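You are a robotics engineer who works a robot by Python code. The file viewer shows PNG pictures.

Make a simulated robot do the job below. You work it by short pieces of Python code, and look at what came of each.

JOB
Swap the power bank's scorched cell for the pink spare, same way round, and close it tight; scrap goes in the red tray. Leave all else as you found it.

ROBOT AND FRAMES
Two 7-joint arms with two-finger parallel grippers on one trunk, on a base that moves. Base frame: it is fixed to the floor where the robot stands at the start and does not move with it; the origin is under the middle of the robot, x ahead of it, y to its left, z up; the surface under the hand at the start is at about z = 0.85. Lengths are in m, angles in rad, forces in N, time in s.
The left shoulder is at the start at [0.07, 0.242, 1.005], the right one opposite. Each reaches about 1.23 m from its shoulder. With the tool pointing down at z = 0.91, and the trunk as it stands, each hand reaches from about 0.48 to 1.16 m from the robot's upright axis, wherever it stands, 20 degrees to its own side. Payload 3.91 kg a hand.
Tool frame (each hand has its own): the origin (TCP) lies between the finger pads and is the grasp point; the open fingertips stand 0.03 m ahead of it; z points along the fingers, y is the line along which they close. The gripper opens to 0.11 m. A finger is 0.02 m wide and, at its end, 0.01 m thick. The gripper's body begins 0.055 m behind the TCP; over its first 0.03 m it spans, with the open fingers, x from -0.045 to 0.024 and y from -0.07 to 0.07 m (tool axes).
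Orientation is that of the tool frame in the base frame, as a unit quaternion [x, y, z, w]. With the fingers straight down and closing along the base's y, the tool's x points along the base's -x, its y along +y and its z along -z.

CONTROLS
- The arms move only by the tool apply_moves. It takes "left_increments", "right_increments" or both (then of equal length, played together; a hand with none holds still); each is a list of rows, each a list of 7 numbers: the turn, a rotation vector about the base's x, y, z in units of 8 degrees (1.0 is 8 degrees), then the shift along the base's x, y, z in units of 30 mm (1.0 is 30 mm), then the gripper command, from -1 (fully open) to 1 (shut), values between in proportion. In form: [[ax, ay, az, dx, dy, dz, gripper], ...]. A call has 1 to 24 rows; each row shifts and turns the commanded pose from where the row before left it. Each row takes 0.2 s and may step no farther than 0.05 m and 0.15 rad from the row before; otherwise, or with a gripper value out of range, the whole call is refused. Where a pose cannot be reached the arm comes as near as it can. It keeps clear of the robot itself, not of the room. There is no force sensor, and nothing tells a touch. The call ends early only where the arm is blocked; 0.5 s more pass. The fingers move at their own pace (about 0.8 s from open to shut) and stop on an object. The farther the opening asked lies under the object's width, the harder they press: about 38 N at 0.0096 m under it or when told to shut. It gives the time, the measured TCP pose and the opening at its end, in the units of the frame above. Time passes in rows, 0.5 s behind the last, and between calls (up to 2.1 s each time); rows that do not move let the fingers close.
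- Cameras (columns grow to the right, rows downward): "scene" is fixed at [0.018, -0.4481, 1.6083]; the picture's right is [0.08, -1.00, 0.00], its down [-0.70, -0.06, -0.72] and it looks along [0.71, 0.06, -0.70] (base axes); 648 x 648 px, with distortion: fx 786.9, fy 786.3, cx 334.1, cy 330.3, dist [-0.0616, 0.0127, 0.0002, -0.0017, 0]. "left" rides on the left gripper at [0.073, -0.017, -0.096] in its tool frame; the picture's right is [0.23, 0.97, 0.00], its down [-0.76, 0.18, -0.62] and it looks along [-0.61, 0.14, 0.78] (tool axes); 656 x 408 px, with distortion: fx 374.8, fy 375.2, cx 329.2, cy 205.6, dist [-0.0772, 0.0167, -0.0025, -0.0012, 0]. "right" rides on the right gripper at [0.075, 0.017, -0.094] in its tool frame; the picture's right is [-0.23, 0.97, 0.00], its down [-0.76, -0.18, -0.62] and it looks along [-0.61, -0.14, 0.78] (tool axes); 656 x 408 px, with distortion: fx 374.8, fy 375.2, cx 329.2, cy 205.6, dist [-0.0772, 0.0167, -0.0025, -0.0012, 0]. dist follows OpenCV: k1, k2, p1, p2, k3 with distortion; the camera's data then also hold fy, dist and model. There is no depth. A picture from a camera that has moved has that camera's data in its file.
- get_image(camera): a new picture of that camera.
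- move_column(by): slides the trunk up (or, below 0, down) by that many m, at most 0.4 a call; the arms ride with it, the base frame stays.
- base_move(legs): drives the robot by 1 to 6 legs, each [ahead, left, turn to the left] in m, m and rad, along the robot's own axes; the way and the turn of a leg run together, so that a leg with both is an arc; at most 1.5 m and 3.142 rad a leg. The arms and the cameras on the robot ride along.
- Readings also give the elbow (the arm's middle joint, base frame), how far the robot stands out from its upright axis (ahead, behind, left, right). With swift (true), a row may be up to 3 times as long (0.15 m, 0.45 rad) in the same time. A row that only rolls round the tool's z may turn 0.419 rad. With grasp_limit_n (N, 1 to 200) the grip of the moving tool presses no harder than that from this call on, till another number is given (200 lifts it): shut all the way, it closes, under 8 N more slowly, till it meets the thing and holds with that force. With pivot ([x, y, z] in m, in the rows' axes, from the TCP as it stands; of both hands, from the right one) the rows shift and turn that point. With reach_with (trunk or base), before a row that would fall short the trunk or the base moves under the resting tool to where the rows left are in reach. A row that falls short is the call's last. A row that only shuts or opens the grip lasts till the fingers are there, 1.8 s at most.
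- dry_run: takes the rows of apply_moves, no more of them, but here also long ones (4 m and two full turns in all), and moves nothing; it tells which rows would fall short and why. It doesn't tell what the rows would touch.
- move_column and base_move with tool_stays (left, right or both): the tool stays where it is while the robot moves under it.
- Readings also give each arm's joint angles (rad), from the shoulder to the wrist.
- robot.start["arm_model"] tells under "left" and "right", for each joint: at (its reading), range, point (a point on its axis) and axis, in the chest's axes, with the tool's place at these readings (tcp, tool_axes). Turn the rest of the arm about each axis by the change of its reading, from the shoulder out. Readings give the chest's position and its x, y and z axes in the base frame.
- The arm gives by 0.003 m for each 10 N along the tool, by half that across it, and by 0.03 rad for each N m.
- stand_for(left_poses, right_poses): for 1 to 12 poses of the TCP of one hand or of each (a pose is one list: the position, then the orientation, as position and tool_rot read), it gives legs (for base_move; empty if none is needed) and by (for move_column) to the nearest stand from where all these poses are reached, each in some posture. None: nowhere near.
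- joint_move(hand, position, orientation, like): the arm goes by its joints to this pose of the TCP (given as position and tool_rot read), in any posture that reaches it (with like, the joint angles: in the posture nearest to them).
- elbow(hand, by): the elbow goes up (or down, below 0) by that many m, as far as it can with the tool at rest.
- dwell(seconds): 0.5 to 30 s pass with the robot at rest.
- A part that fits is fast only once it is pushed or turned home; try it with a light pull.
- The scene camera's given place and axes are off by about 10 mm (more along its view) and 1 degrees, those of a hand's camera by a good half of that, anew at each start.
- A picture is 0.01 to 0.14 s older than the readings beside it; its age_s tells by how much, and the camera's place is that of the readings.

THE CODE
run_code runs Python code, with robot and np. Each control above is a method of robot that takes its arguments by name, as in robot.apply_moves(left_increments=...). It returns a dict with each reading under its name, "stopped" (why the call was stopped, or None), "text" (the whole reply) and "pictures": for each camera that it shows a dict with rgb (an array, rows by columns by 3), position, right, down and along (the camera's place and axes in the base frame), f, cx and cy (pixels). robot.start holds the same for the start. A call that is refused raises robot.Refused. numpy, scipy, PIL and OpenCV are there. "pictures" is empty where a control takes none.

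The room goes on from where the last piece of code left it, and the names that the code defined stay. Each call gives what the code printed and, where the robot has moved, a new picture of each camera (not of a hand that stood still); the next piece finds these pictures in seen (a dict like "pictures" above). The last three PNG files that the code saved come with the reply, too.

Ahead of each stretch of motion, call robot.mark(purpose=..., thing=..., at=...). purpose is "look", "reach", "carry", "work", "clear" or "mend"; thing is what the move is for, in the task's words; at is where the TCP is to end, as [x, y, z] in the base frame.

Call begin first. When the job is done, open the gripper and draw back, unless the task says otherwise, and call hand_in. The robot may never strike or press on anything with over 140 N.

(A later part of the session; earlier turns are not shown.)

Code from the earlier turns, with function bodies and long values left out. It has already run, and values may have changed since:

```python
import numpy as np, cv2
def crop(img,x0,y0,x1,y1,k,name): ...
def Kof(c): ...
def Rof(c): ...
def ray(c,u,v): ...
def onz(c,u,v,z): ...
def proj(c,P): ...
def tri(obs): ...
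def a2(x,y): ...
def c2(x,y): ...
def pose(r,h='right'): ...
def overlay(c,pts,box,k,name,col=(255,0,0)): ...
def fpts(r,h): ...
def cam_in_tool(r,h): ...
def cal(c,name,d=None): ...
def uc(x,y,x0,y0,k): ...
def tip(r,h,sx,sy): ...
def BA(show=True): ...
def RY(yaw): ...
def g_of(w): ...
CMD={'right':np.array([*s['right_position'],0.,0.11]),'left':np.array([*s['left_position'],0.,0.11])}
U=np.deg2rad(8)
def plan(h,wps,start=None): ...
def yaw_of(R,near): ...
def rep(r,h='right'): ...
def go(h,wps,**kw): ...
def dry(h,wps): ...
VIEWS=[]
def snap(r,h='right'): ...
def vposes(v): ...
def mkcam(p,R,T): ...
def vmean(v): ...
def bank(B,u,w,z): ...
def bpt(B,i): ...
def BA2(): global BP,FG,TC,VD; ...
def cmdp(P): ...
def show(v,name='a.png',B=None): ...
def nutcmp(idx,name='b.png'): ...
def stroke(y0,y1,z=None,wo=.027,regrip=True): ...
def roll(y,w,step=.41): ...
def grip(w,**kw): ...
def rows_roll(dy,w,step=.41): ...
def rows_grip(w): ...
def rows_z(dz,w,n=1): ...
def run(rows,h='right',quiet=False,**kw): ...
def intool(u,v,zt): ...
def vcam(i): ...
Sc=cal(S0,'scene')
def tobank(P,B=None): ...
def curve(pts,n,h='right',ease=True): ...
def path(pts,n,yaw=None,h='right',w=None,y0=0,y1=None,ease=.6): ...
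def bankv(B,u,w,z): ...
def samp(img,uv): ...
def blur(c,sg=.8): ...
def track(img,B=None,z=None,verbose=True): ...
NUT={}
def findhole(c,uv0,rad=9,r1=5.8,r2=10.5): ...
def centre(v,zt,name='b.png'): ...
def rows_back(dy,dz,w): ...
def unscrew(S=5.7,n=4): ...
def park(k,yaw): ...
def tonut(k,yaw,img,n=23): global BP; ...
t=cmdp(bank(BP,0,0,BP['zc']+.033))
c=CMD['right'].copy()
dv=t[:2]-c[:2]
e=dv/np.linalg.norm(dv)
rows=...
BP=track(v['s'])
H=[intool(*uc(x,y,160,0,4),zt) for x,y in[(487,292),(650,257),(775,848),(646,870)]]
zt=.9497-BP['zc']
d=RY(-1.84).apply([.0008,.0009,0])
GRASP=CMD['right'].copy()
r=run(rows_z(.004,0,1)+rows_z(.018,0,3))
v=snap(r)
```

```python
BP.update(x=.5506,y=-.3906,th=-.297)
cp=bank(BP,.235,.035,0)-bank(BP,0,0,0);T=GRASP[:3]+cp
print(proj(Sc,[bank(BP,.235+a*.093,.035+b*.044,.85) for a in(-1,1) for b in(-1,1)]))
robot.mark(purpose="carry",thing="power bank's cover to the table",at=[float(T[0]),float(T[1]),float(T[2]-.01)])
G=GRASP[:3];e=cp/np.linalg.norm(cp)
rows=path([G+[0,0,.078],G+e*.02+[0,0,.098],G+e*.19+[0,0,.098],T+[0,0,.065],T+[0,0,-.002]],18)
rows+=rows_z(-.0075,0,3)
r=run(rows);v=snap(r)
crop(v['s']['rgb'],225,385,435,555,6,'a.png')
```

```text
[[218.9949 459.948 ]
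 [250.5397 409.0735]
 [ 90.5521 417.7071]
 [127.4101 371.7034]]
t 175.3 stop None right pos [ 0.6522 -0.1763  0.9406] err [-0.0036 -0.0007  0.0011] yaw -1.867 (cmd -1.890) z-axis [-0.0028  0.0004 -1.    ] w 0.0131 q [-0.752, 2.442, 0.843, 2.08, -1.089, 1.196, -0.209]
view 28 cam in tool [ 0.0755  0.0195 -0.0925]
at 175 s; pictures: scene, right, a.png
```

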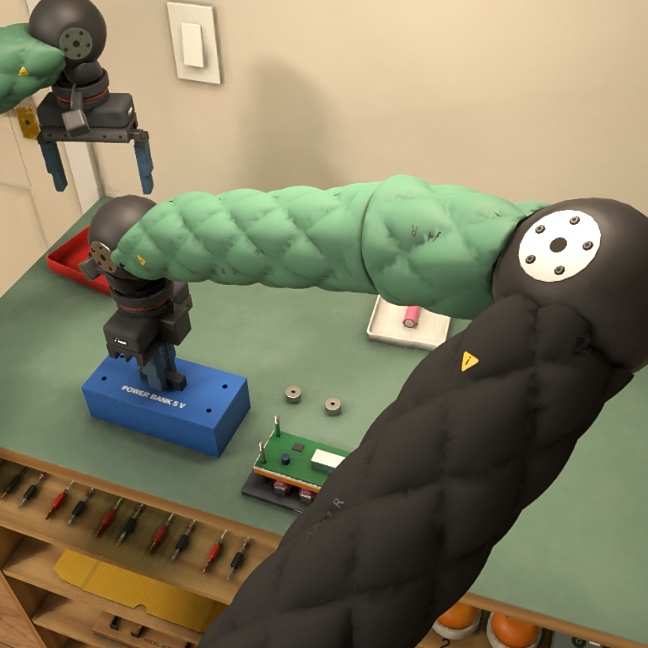

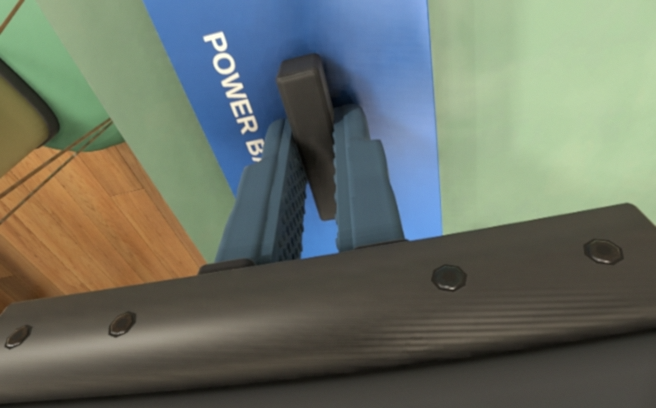

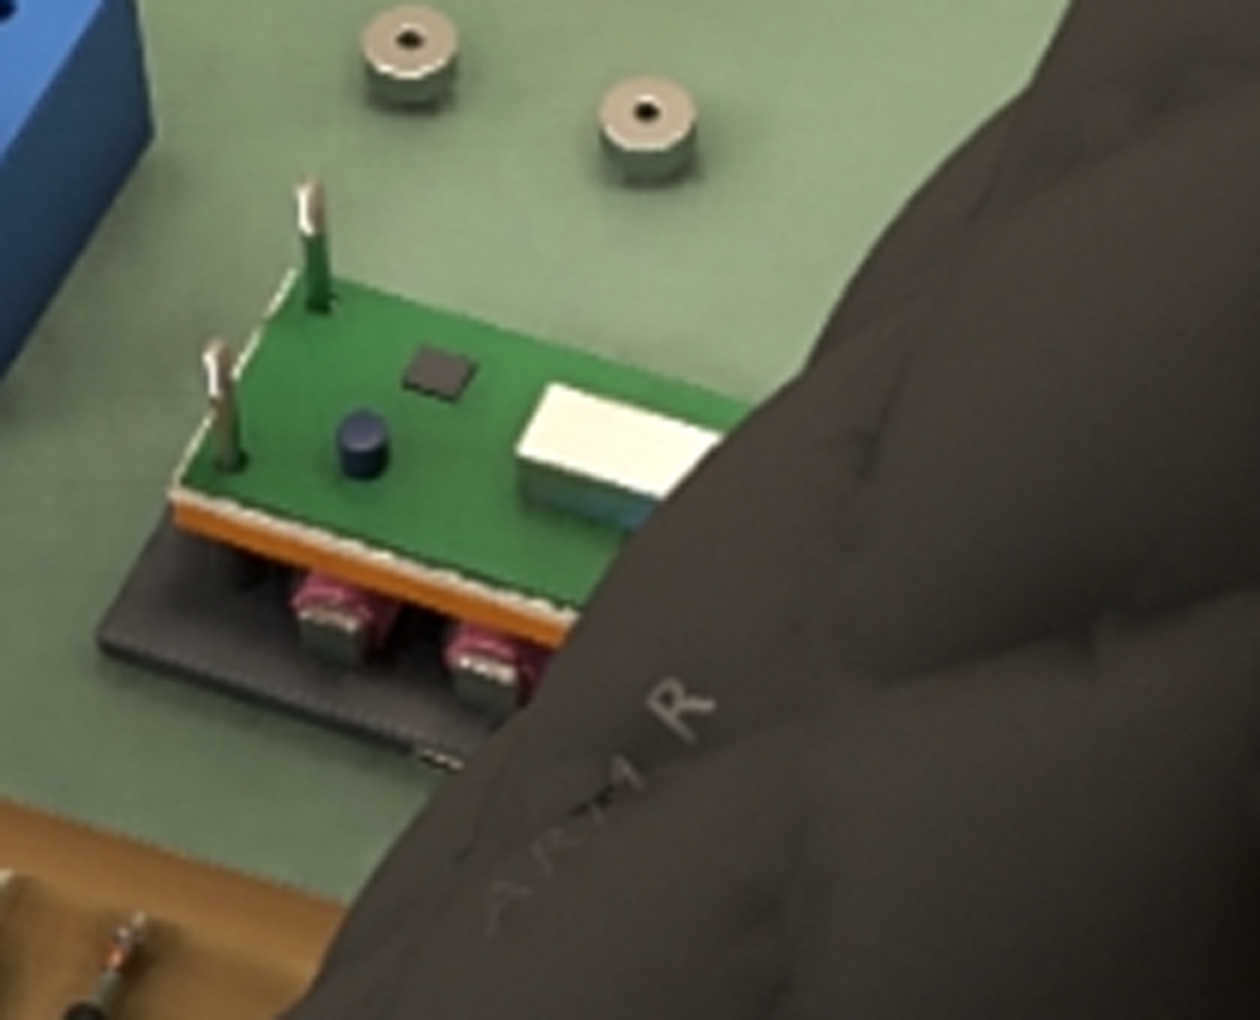

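```python
r=run(rows_z(-.003,0,2));v=snap(r)
def shift(a,b,box):
    x0,y0,x1,y1=box;A=a['rgb'][y0:y1,x0:x1].mean(2).astype(np.float32);B=b['rgb'][y0:y1,x0:x1].mean(2).astype(np.float32)
    M=np.eye(2,3,dtype=np.float32);cc,M=cv2.findTransformECC(A,B,M,cv2.MOTION_TRANSLATION,(3,100,1e-6),None,3);return M[:,2],cc
print(shift(VIEWS[28]['s'],VIEWS[29]['s'],(110,375,240,450)),proj(Sc,[[.65,-.176,.907],[.65,-.176,.904]]))
print(r['text'])
```

```text
t 176.0 stop None right pos [ 0.6531 -0.1762  0.9396] err [-0.0027 -0.0006  0.0031] yaw -1.869 (cmd -1.890) z-axis [-0.0024  0.0032 -1.    ] w 0.0131 q [-0.756, 2.442, 0.841, 2.082, -1.094, 1.189, -0.208]
view 29 cam in tool [ 0.0747  0.0185 -0.0926]
(array([0.2242, 1.4057], dtype=float32), 0.9875311065130886) [[163.0285 384.9167]
 [163.4103 386.5661]]
t: 176.0
left_position: [0.8862, -0.0584, 1.0658]
left_tool_rot: [0.0, 1.0, 0.001, -0.001]
left_width: 0.1101
left_joint angles: [1.754, 0.229, -1.347, 1.218, -1.497, 1.874, -2.121]
left_elbow: [0.5922, 0.3299, 1.1117]
right_position: [0.6531, -0.1762, 0.9396]
right_tool_rot: [0.804, 0.594, 0.0, -0.002]
right_width: 0.0131
right_joint angles: [-0.756, 2.442, 0.841, 2.082, -1.094, 1.189, -0.208]
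right_elbow: [0.3845, -0.5708, 1.3044]
right joints allow a turn about the tool's z of: [3.316, -2.793]
trunk travel left (down, up): [-0.45, 0.49]
robot x, y, heading: [0.0004, -0.0005, 0.001]
stands out: [0.948, 0.27, 0.42, 0.668]
chest position: [0.0098, -0.0017, 1.0046]
chest axes: [[0.9999, 0.0, -0.0102], [0.0, 1.0, 0.002], [0.0102, -0.002, 0.9999]]
at 176 s; pictures: scene
```

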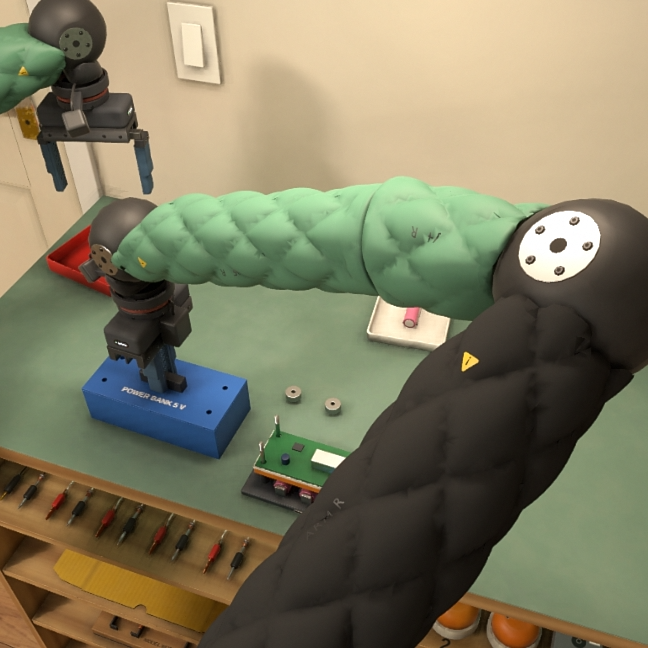

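```python
COVER=CMD['right'].copy();c=COVER.copy()
robot.mark(purpose="clear",thing="power bank's cover",at=[float(c[0]),float(c[1]),.975])
r=run(rows_grip(.036),quiet=True)
t=cmdp(bank(BP,.04,0,.99))
robot.mark(purpose="reach",thing="circuit board over the cells",at=[float(x) for x in cmdp(bank(BP,0,0,.925))])
rows=path([(c[0],c[1],.968),(c[0]-.012,c[1]-.025,.988),t],10,w=[(1,.05)])
r=run(rows);v=snap(r)
crop(v['s']['rgb'],225,385,435,555,6,'a.png');crop(v['c']['rgb'],190,0,450,270,5,'b.png')
```

```text
t 179.3 stop None right pos [ 0.5606 -0.3528  0.9904] err [-0.0037 -0.0002  0.001 ] yaw -1.867 (cmd -1.890) z-axis [ 0.0004  0.0028 -1.    ] w 0.0502 q [-0.487, 2.019, 0.726, 2.232, -1.154, 1.471, -0.37]
view 30 cam in tool [ 0.074   0.018  -0.0929]
at 179 s; pictures: scene, right, a.png, b.png
```

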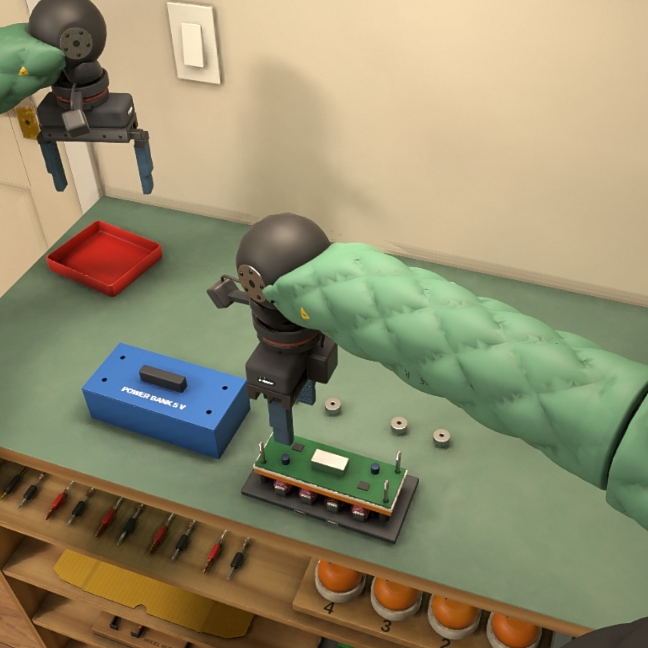

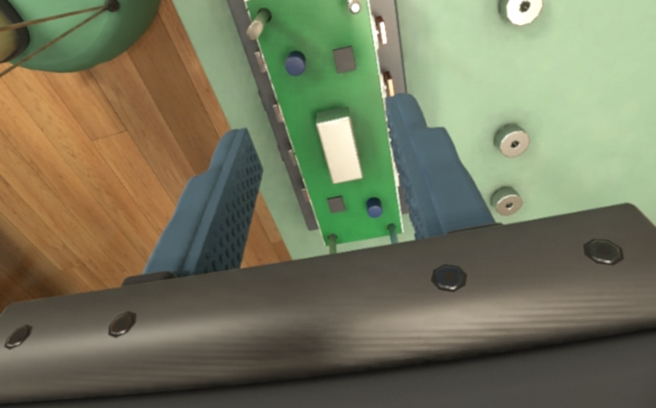

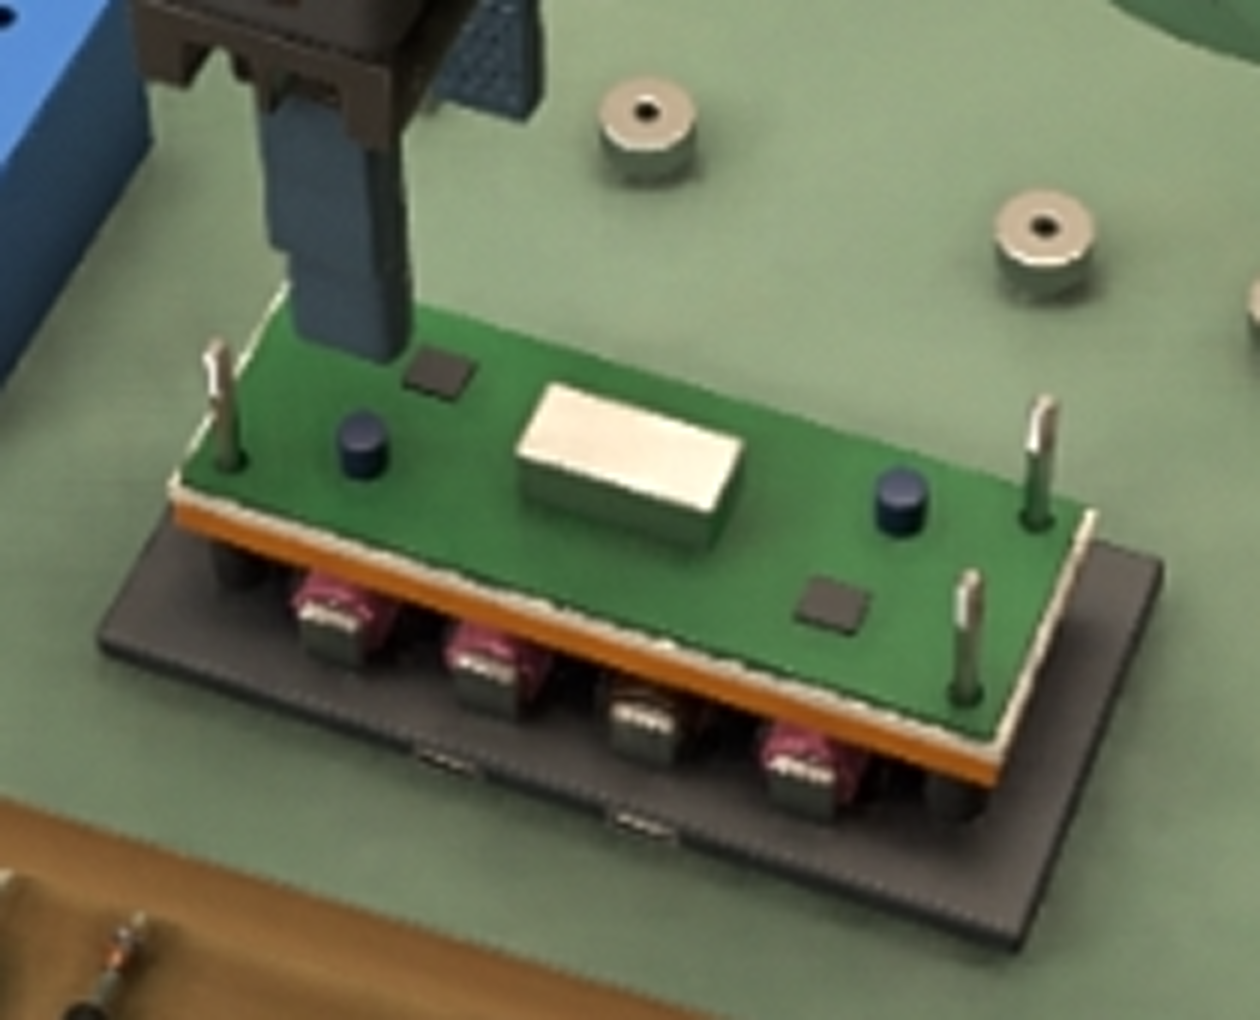

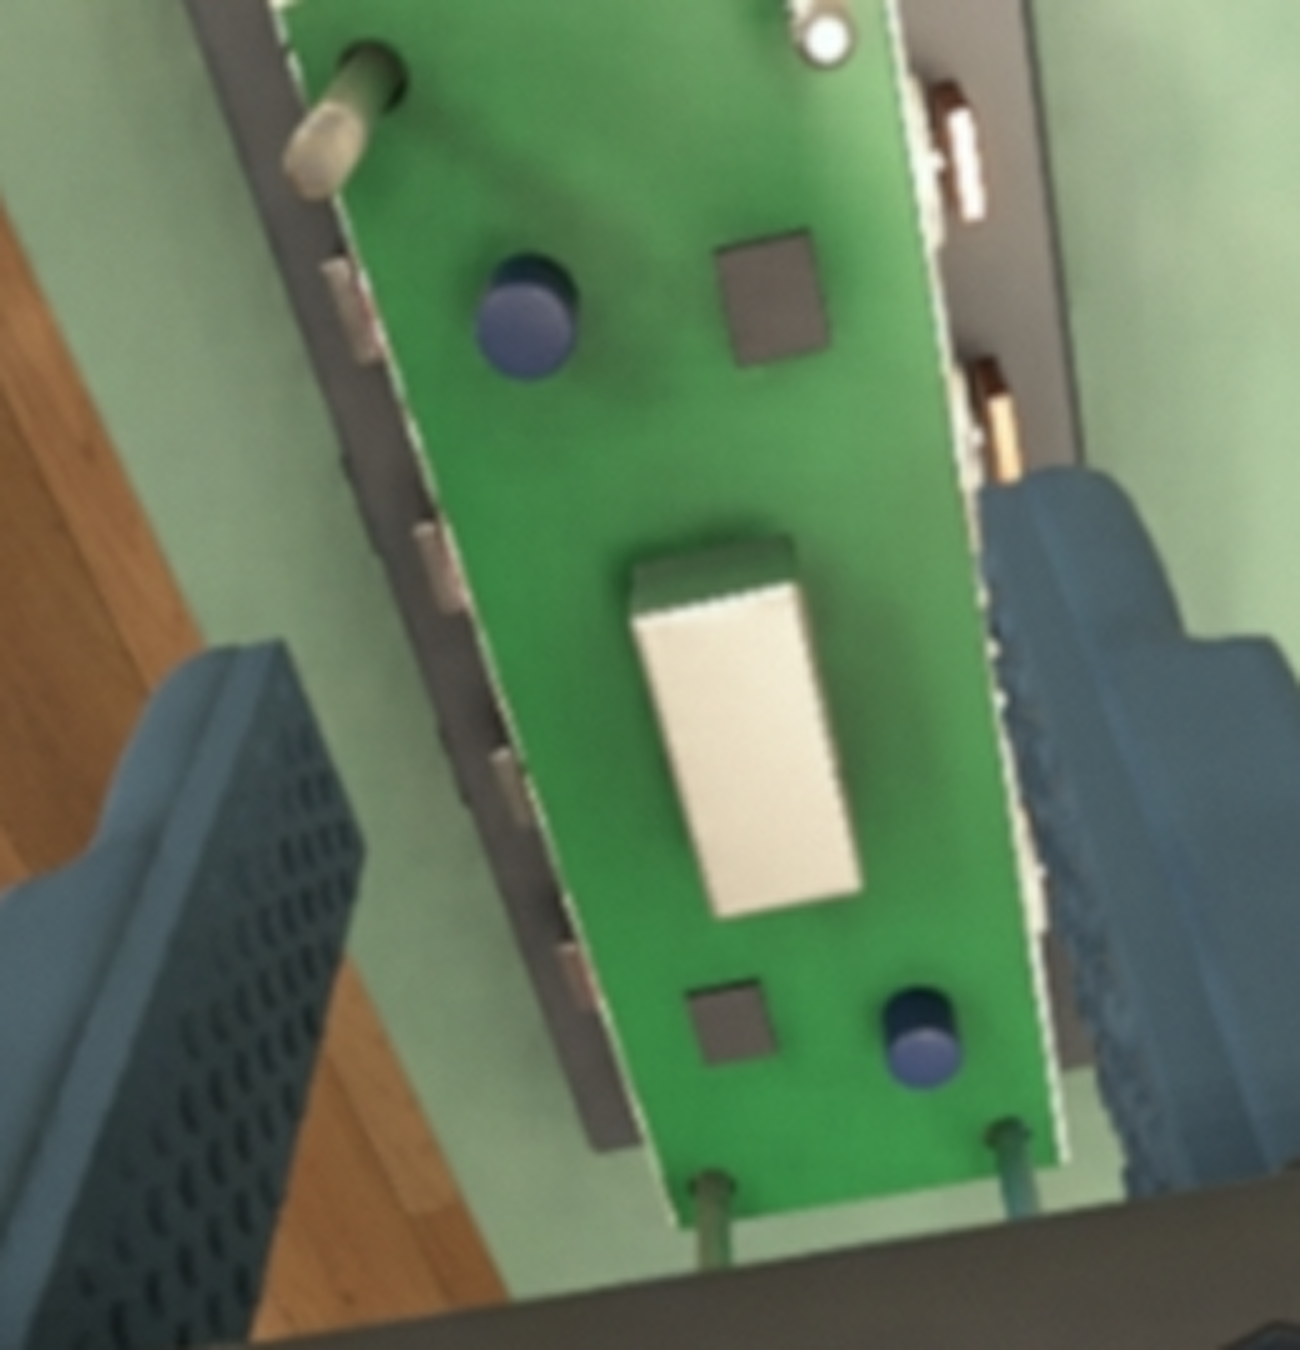

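```python
S30=cal(VIEWS[30]['s'],'scene');H30=vcam(30)
sa=lambda x,y:uc(x,y,225,385,6);hb=lambda x,y:uc(x,y,190,0,5)
for nm,a,b in [('canNL',(516,455),(632,620)),('canFL',(553,383),(796,584)),('canFR',(744,441),(862,886)),('canNR',(713,511),(717,918)),
  ('holeNL',(229,460),(370,77)),('holeNR',(965,693),(711,1187)),('holeFR',(1037,520),(1007,1134)),('brdNR',(995,742),(680,1228)),('brdFR',(1087,507),(1058,1162)),('studNL',(218,345),(311,175)),('studFL',(310,184),(826,40)),
  ('tab1',(330,617),(342,312)),('tab2',(485,668),(432,570)),('tab3',(643,717),(508,788)),('tab4',(801,768),(578,977)),('baseNR',(1018,935),(594,1150)),('nutFR',(1045,227),(1623,724))]:
    P,e=tri([(S30,*sa(*a)),(H30,*hb(*b))]);print(nm,P,tobank(P),e)
crop(VIEWS[30]['s']['rgb'],245,450,305,510,16,'a.png');crop(VIEWS[30]['s']['rgb'],350,465,415,530,16,'b.png')
```

```text
canNL [ 0.5475 -0.3696  0.9072] [ 0.0192 -0.0091  0.9072] [array([ 0., -0.]), array([-0., -0.])]
canFL [ 0.5646 -0.3747  0.9075] [0.0193 0.0087 0.9075] [array([-0.2,  0.1]), array([0.4, 0.3])]
canFR [ 0.5534 -0.4118  0.9074] [-0.0195  0.0089  0.9074] [array([-0.2,  0.1]), array([0.4, 0.3])]
canNR [ 0.5367 -0.4072  0.9077] [-0.0199 -0.0085  0.9077] [array([-0.2,  0.1]), array([0.3, 0.2])]
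holeNL [ 0.5518 -0.3138  0.8947] [ 0.0738 -0.0213  0.8947] [array([ 0., -0.]), array([-0., -0.])]
holeNR [ 0.5087 -0.4552  0.8944] [-0.074  -0.0212  0.8944] [array([-0.3,  0.2]), array([0.4, 0.3])]
holeFR [ 0.5489 -0.4675  0.8939] [-0.074   0.0209  0.8939] [array([-0.2,  0.2]), array([0.5, 0.3])]
brdNR [ 0.4999 -0.4611  0.8927] [-0.0823 -0.0279  0.8927] [array([-0.1,  0.1]), array([0.1, 0.1])]
brdFR [ 0.553  -0.4768  0.8932] [-0.0817  0.0275  0.8932] [array([-0.3,  0.4]), array([0.7, 0.4])]
studNL [ 0.5517 -0.3142  0.9297] [ 0.0734 -0.0212  0.9297] [array([ 0., -0.]), array([-0., -0.])]
studFL [ 0.592  -0.3261  0.9296] [0.0738 0.0207 0.9296] [array([ 0., -0.]), array([-0., -0.])]
tab1 [ 0.5305 -0.3343  0.8757] [ 0.0479 -0.0357  0.8757] [array([-0.4,  0.1]), array([0.7, 0.6])]
tab2 [ 0.5213 -0.365   0.8753] [ 0.0159 -0.0355  0.8753] [array([-0.3,  0.1]), array([0.5, 0.4])]
tab3 [ 0.5124 -0.3955  0.8753] [-0.0159 -0.0351  0.8753] [array([-0.5,  0.2]), array([0.7, 0.5])]
tab4 [ 0.5036 -0.4259  0.8751] [-0.0475 -0.0346  0.8751] [array([-0.1,  0. ]), array([0.1, 0.1])]
baseNR [ 0.4803 -0.467   0.8597] [-0.0936 -0.0449  0.8597] [array([-0.4,  0.3]), array([0.6, 0.4])]
nutFR [ 0.6466 -0.4685  0.8636] [-0.0465  0.1146  0.8636] [array([-0.3,  0.4]), array([0.8, 0.3])]
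at 179 s; pictures: a.png, b.png
```

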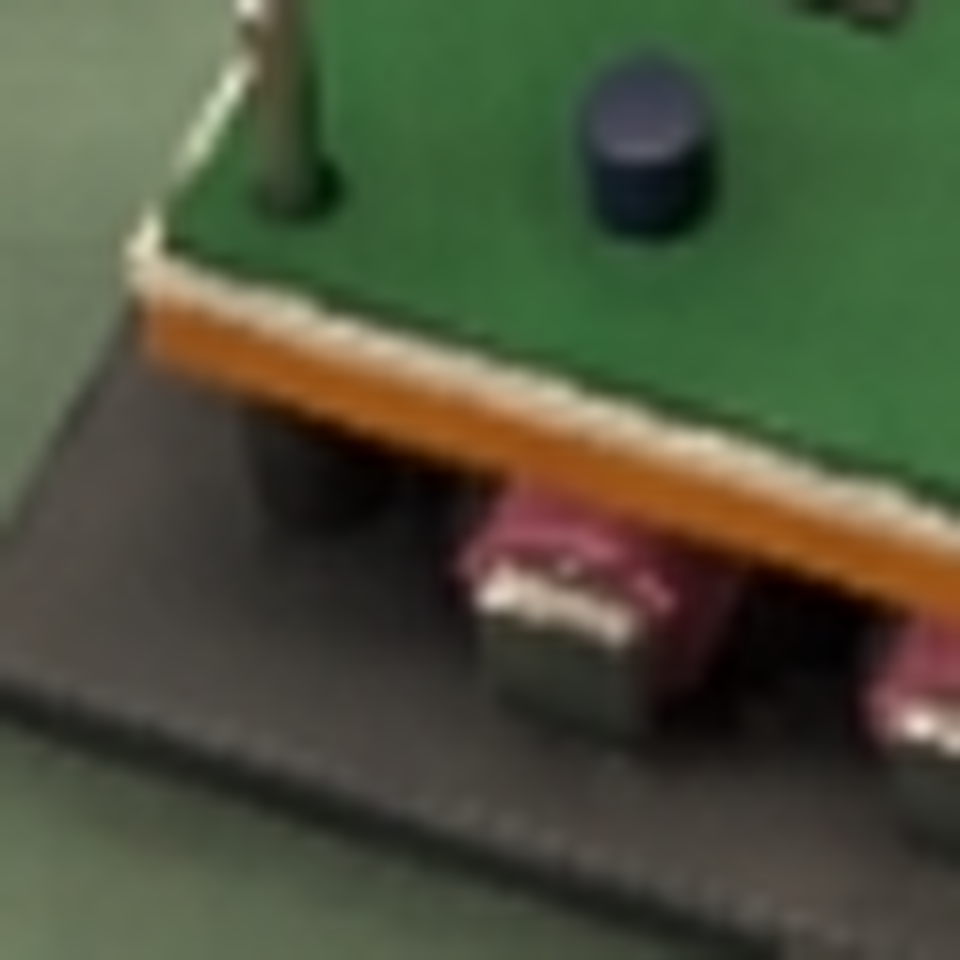

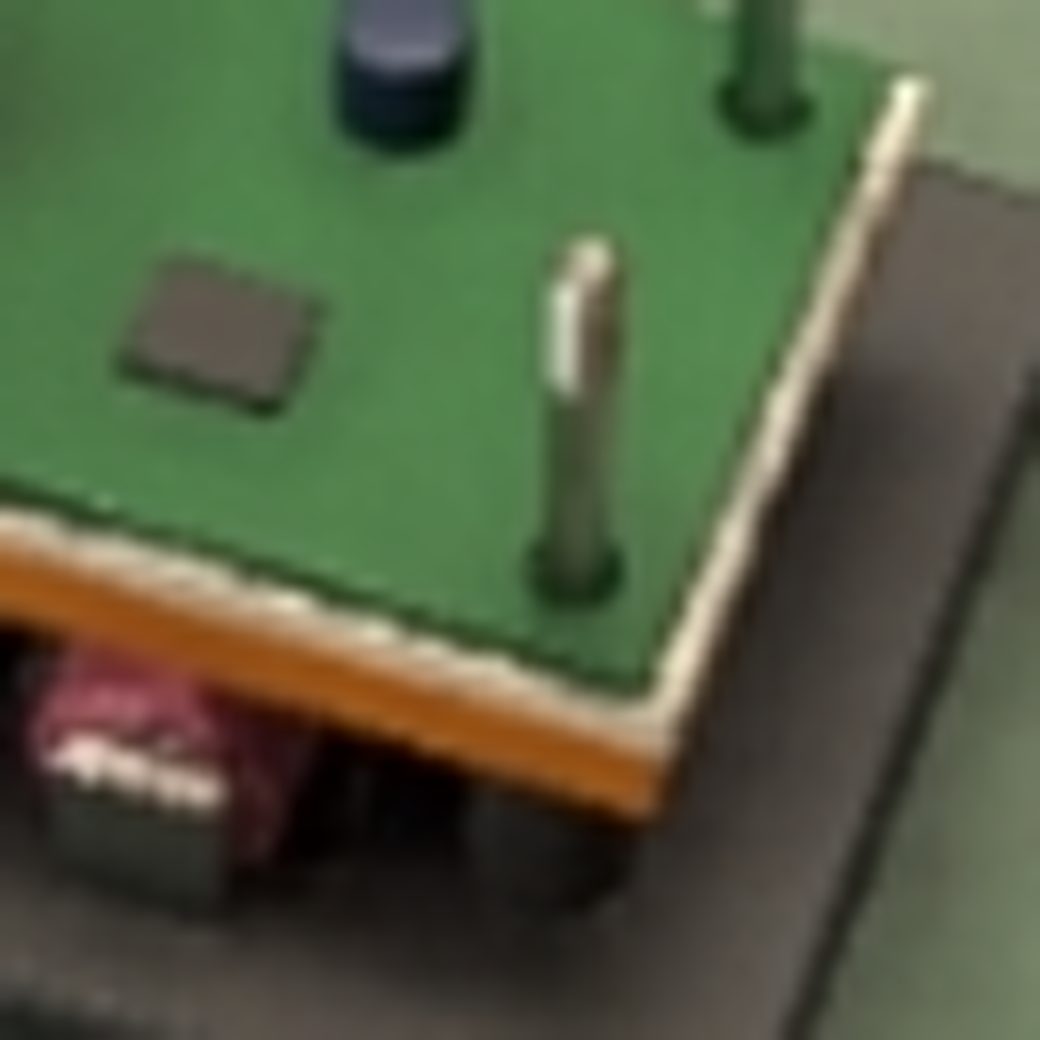

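```python
for i in range(25,31):
    p,R=vmean(VIEWS[i]);print(i,p-VIEWS[i]['cmd'][:3],(R*RY(VIEWS[i]['cmd'][3]).inv()).as_rotvec())
OFF=np.array([-.0029,-.0005,.0005])
t=np.array([GRASP[0],GRASP[1],.9182]);c=CMD['right'].copy()
robot.mark(purpose="reach",thing="white sheet with the circuit board on it",at=[float(x) for x in t])
rows=path([(t[0],t[1],.955),t],8,w=[(.4,.07),(1,.07)])
r=run(rows);v=snap(r)
crop(v['s']['rgb'],265,425,385,525,10,'a.png');crop(v['c']['rgb'],180,0,480,270,5,'b.png')
```

```text
25 [-0.0018 -0.0015  0.0011] [ 0.0034 -0.0014  0.0227]
26 [-0.0029 -0.0013 -0.0015] [0.0047 0.0004 0.0194]
27 [-0.0025 -0.0008  0.0005] [0.0044 0.0005 0.0214]
28 [-0.0025 -0.0007  0.0003] [0.001  0.0032 0.0212]
29 [-0.0019 -0.0008  0.0023] [0.0042 0.0017 0.0215]
30 [-0.0035 -0.0009  0.0005] [0.0026 0.     0.0219]
t 181.4 stop None right pos [ 0.5521 -0.3923  0.9193] err [-0.0015 -0.0022  0.0011] yaw -1.867 (cmd -1.890) z-axis [-0.0028  0.0004 -1.    ] w 0.0699 q [-0.529, 1.909, 0.649, 2.274, -1.293, 1.454, -0.398]
view 31 cam in tool [ 0.0768  0.0174 -0.094 ]
at 181 s; pictures: scene, right, a.png, b.png
```

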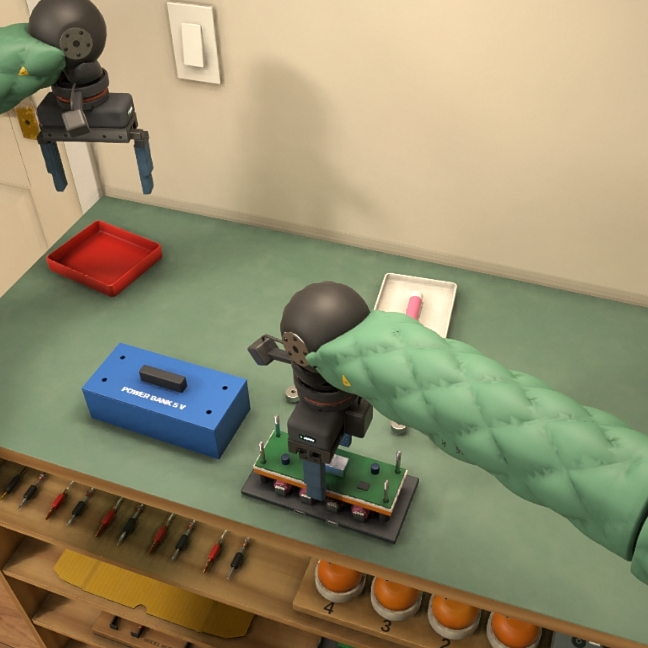

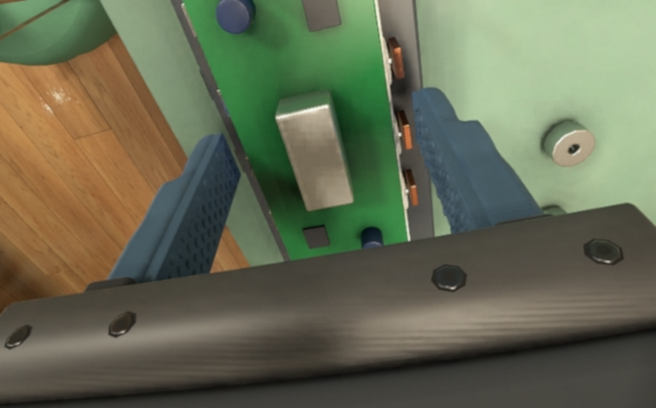

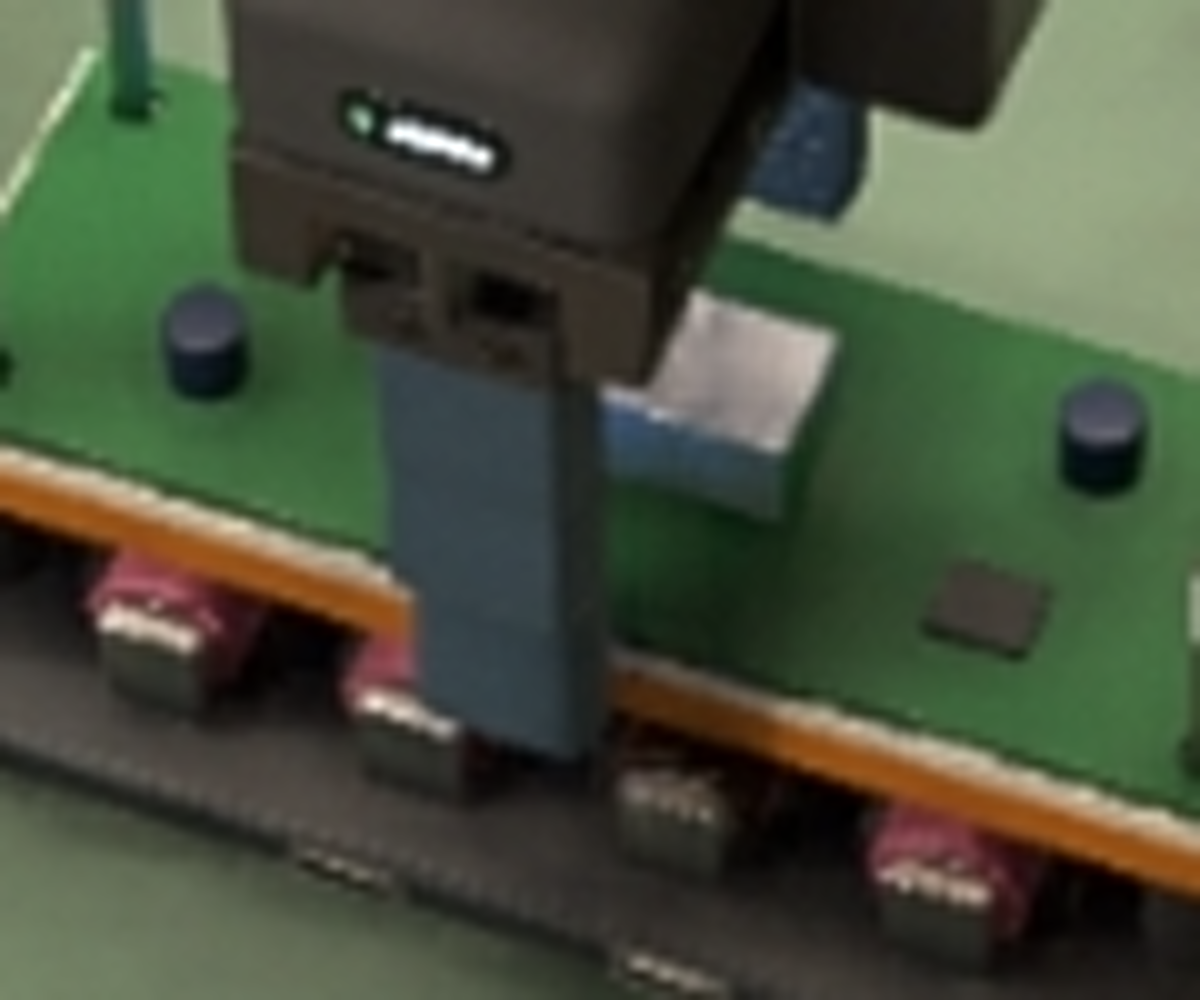

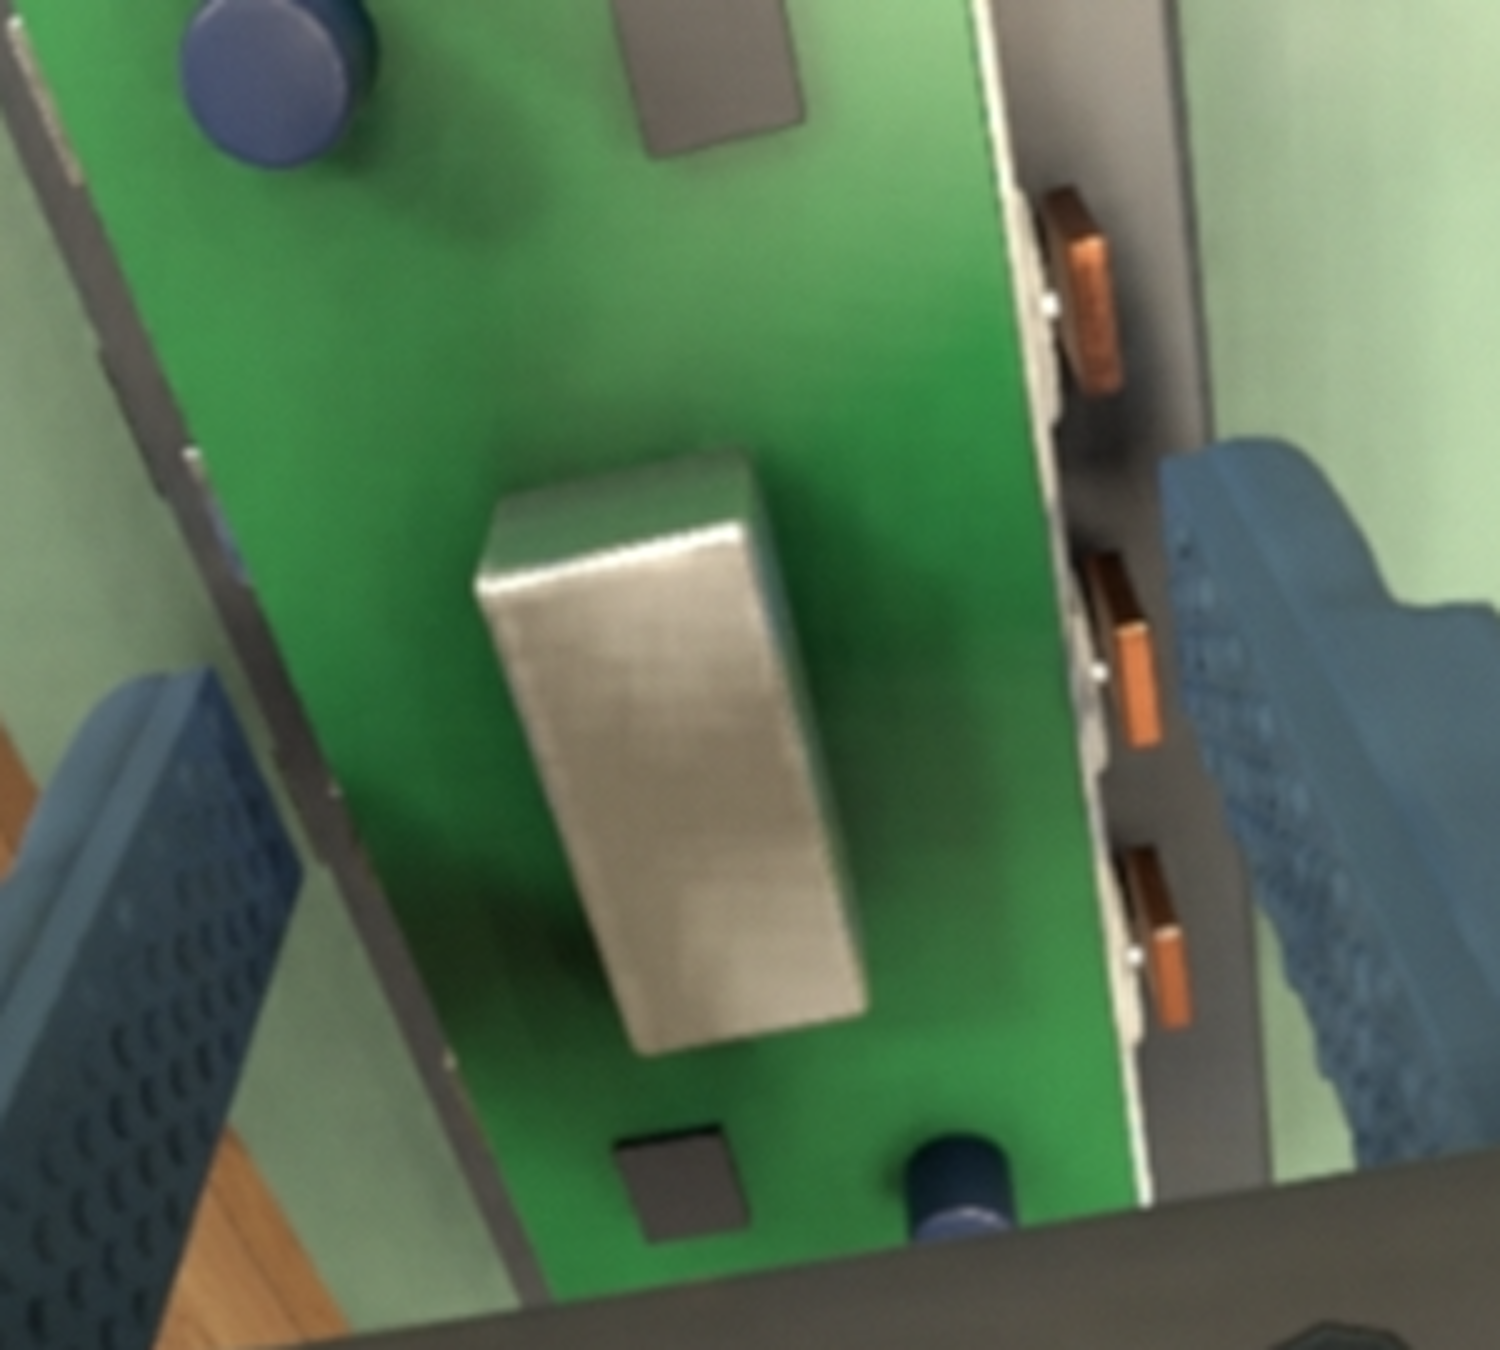

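```python
zT=.9189
hb=lambda x,y:uc(x,y,180,0,5)
print(np.array([intool(*hb(*p),zT-.9075) for p in[(478,585),(745,522),(868,1012),(640,1056)]]))
for nm,pts,z in(('near',[(22,0),(298,700),(556,1300)],.894),('far brd',[(970,0),(1045,500),(1139,1200)],.894),('far white',[(989,0),(1060,500),(1152,1200)],.8924)):
    E=np.array([intool(*hb(x,y),zT-z) for x,y in pts]);print(nm,np.polyfit(E[:,0],E[:,1],1))
overlay(cal(VIEWS[31]['s'],'scene'),[vmean(VIEWS[31])[0]+vmean(VIEWS[31])[1].apply([sx*.0096,sy*.036,.03]) for sx in(-1,1) for sy in(-1,1)],(285,430,365,510),12,'a.png');
```

```text
[[ 0.0192 -0.0095  0.0114]
 [ 0.0194  0.0078  0.0114]
 [-0.0198  0.0081  0.0114]
 [-0.02   -0.0094  0.0114]]
near [ 0.0039 -0.0283]
far brd [0.0007 0.0269]
far white [-0.0001  0.0282]
at 181 s; pictures: a.png
```

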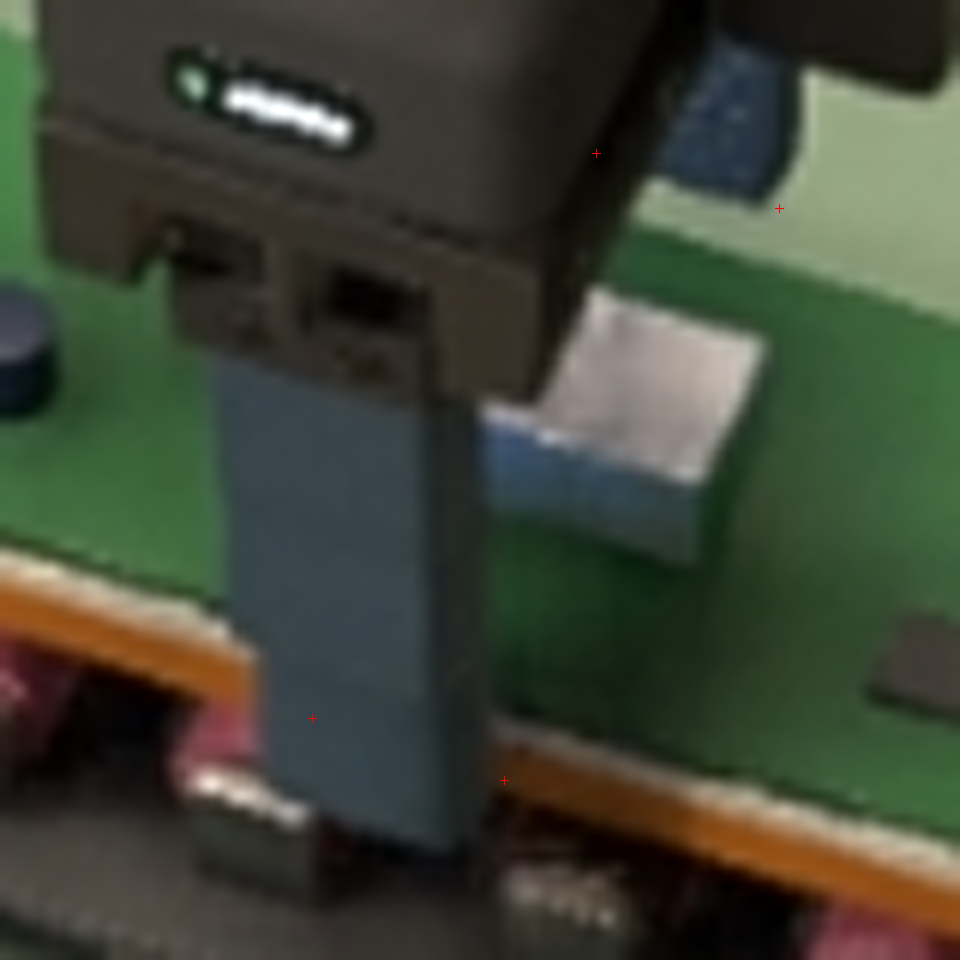

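```python
d=RY(-1.868).apply([-.0002,-.0005,0])
r=run([[0,0,0,d[0]/.03,d[1]/.03,0,g_of(.064)]]+rows_grip(0),grasp_limit_n=22);v=snap(r)
GW=CMD['right'].copy();IW=len(VIEWS)-1
robot.mark(purpose="carry",thing="white sheet with the circuit board",at=[float(GW[0]),float(GW[1]),float(GW[2]+.055)])
r=run(rows_z(.012,0,4));v=snap(r)
crop(v['s']['rgb'],225,385,435,555,6,'a.png')
```

```text
t 182.8 stop None right pos [ 0.5504 -0.391   0.9179] err [-0.0026 -0.0009 -0.0003] yaw -1.867 (cmd -1.890) z-axis [-0.0052  0.0036 -1.    ] w 0.057 q [-0.527, 1.906, 0.649, 2.274, -1.292, 1.456, -0.398]
view 32 cam in tool [ 0.0752  0.0185 -0.0941]
t 184.0 stop None right pos [ 0.5505 -0.3908  0.9303] err [-0.0025 -0.0007  0.0001] yaw -1.867 (cmd -1.890) z-axis [-0.0052  0.0036 -1.    ] w 0.057 q [-0.51, 1.909, 0.654, 2.267, -1.272, 1.471, -0.403]
view 33 cam in tool [ 0.0739  0.0177 -0.0954]
at 184 s; pictures: scene, right, a.png
```

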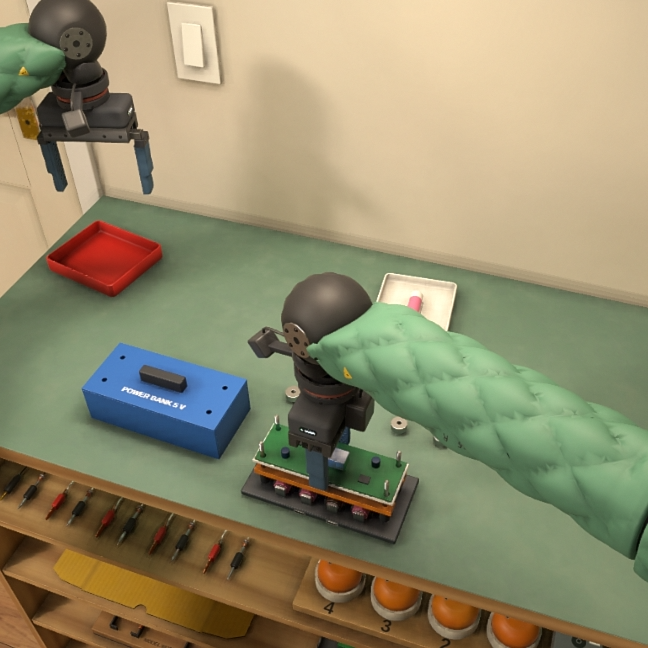

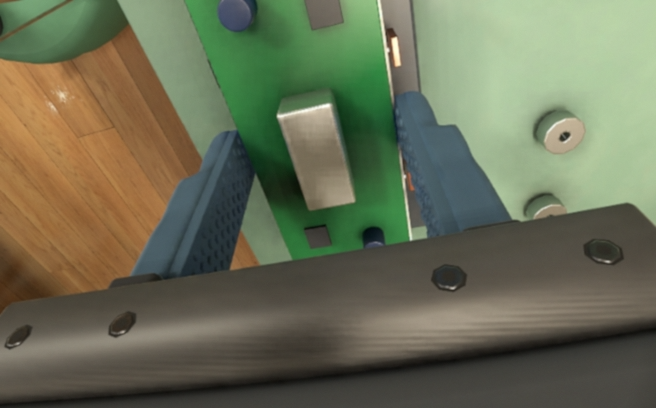

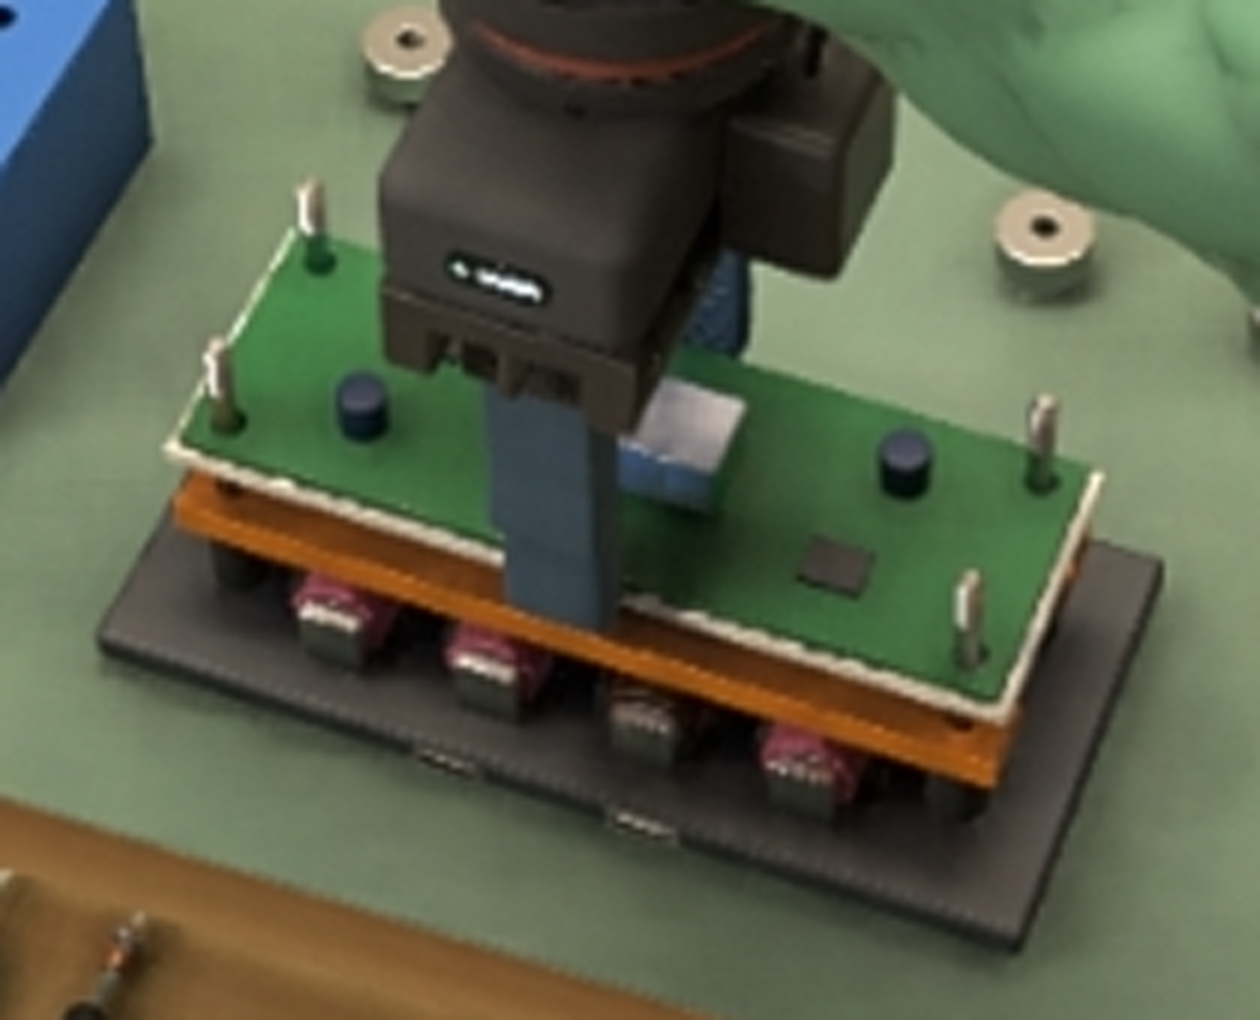

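```python
cp=bank(BP,-.22,.075,0)-bank(BP,0,0,0);e=cp/np.linalg.norm(cp);G=GW[:3].copy();T=G+cp;T[2]=.8797
robot.mark(purpose="carry",thing="white sheet with the circuit board to the table",at=[float(x) for x in T])
rows=rows_z(.036,0,6)
r=run(rows,quiet=True)
rows=path([G+e*.015+[0,0,.064],G+e*.195+[0,0,.062],T+[0,0,.06],T+[0,0,.007]],18)+rows_z(-.007,0,3)
r=run(rows);v=snap(r)
crop(v['s']['rgb'],225,385,435,555,6,'a.png');crop(v['s']['rgb'],440,430,648,560,6,'b.png')
```

```text
t 190.2 stop None right pos [ 0.5593 -0.6221  0.8808] err [-0.0011  0.0003  0.0011] yaw -1.869 (cmd -1.890) z-axis [-0.0044 -0.0008 -1.    ] w 0.057 q [-0.363, 1.489, 0.565, 2.028, -1.559, 1.784, -0.853]
view 34 cam in tool [ 0.0736  0.0171 -0.094 ]
at 190 s; pictures: scene, right, a.png, b.png
```

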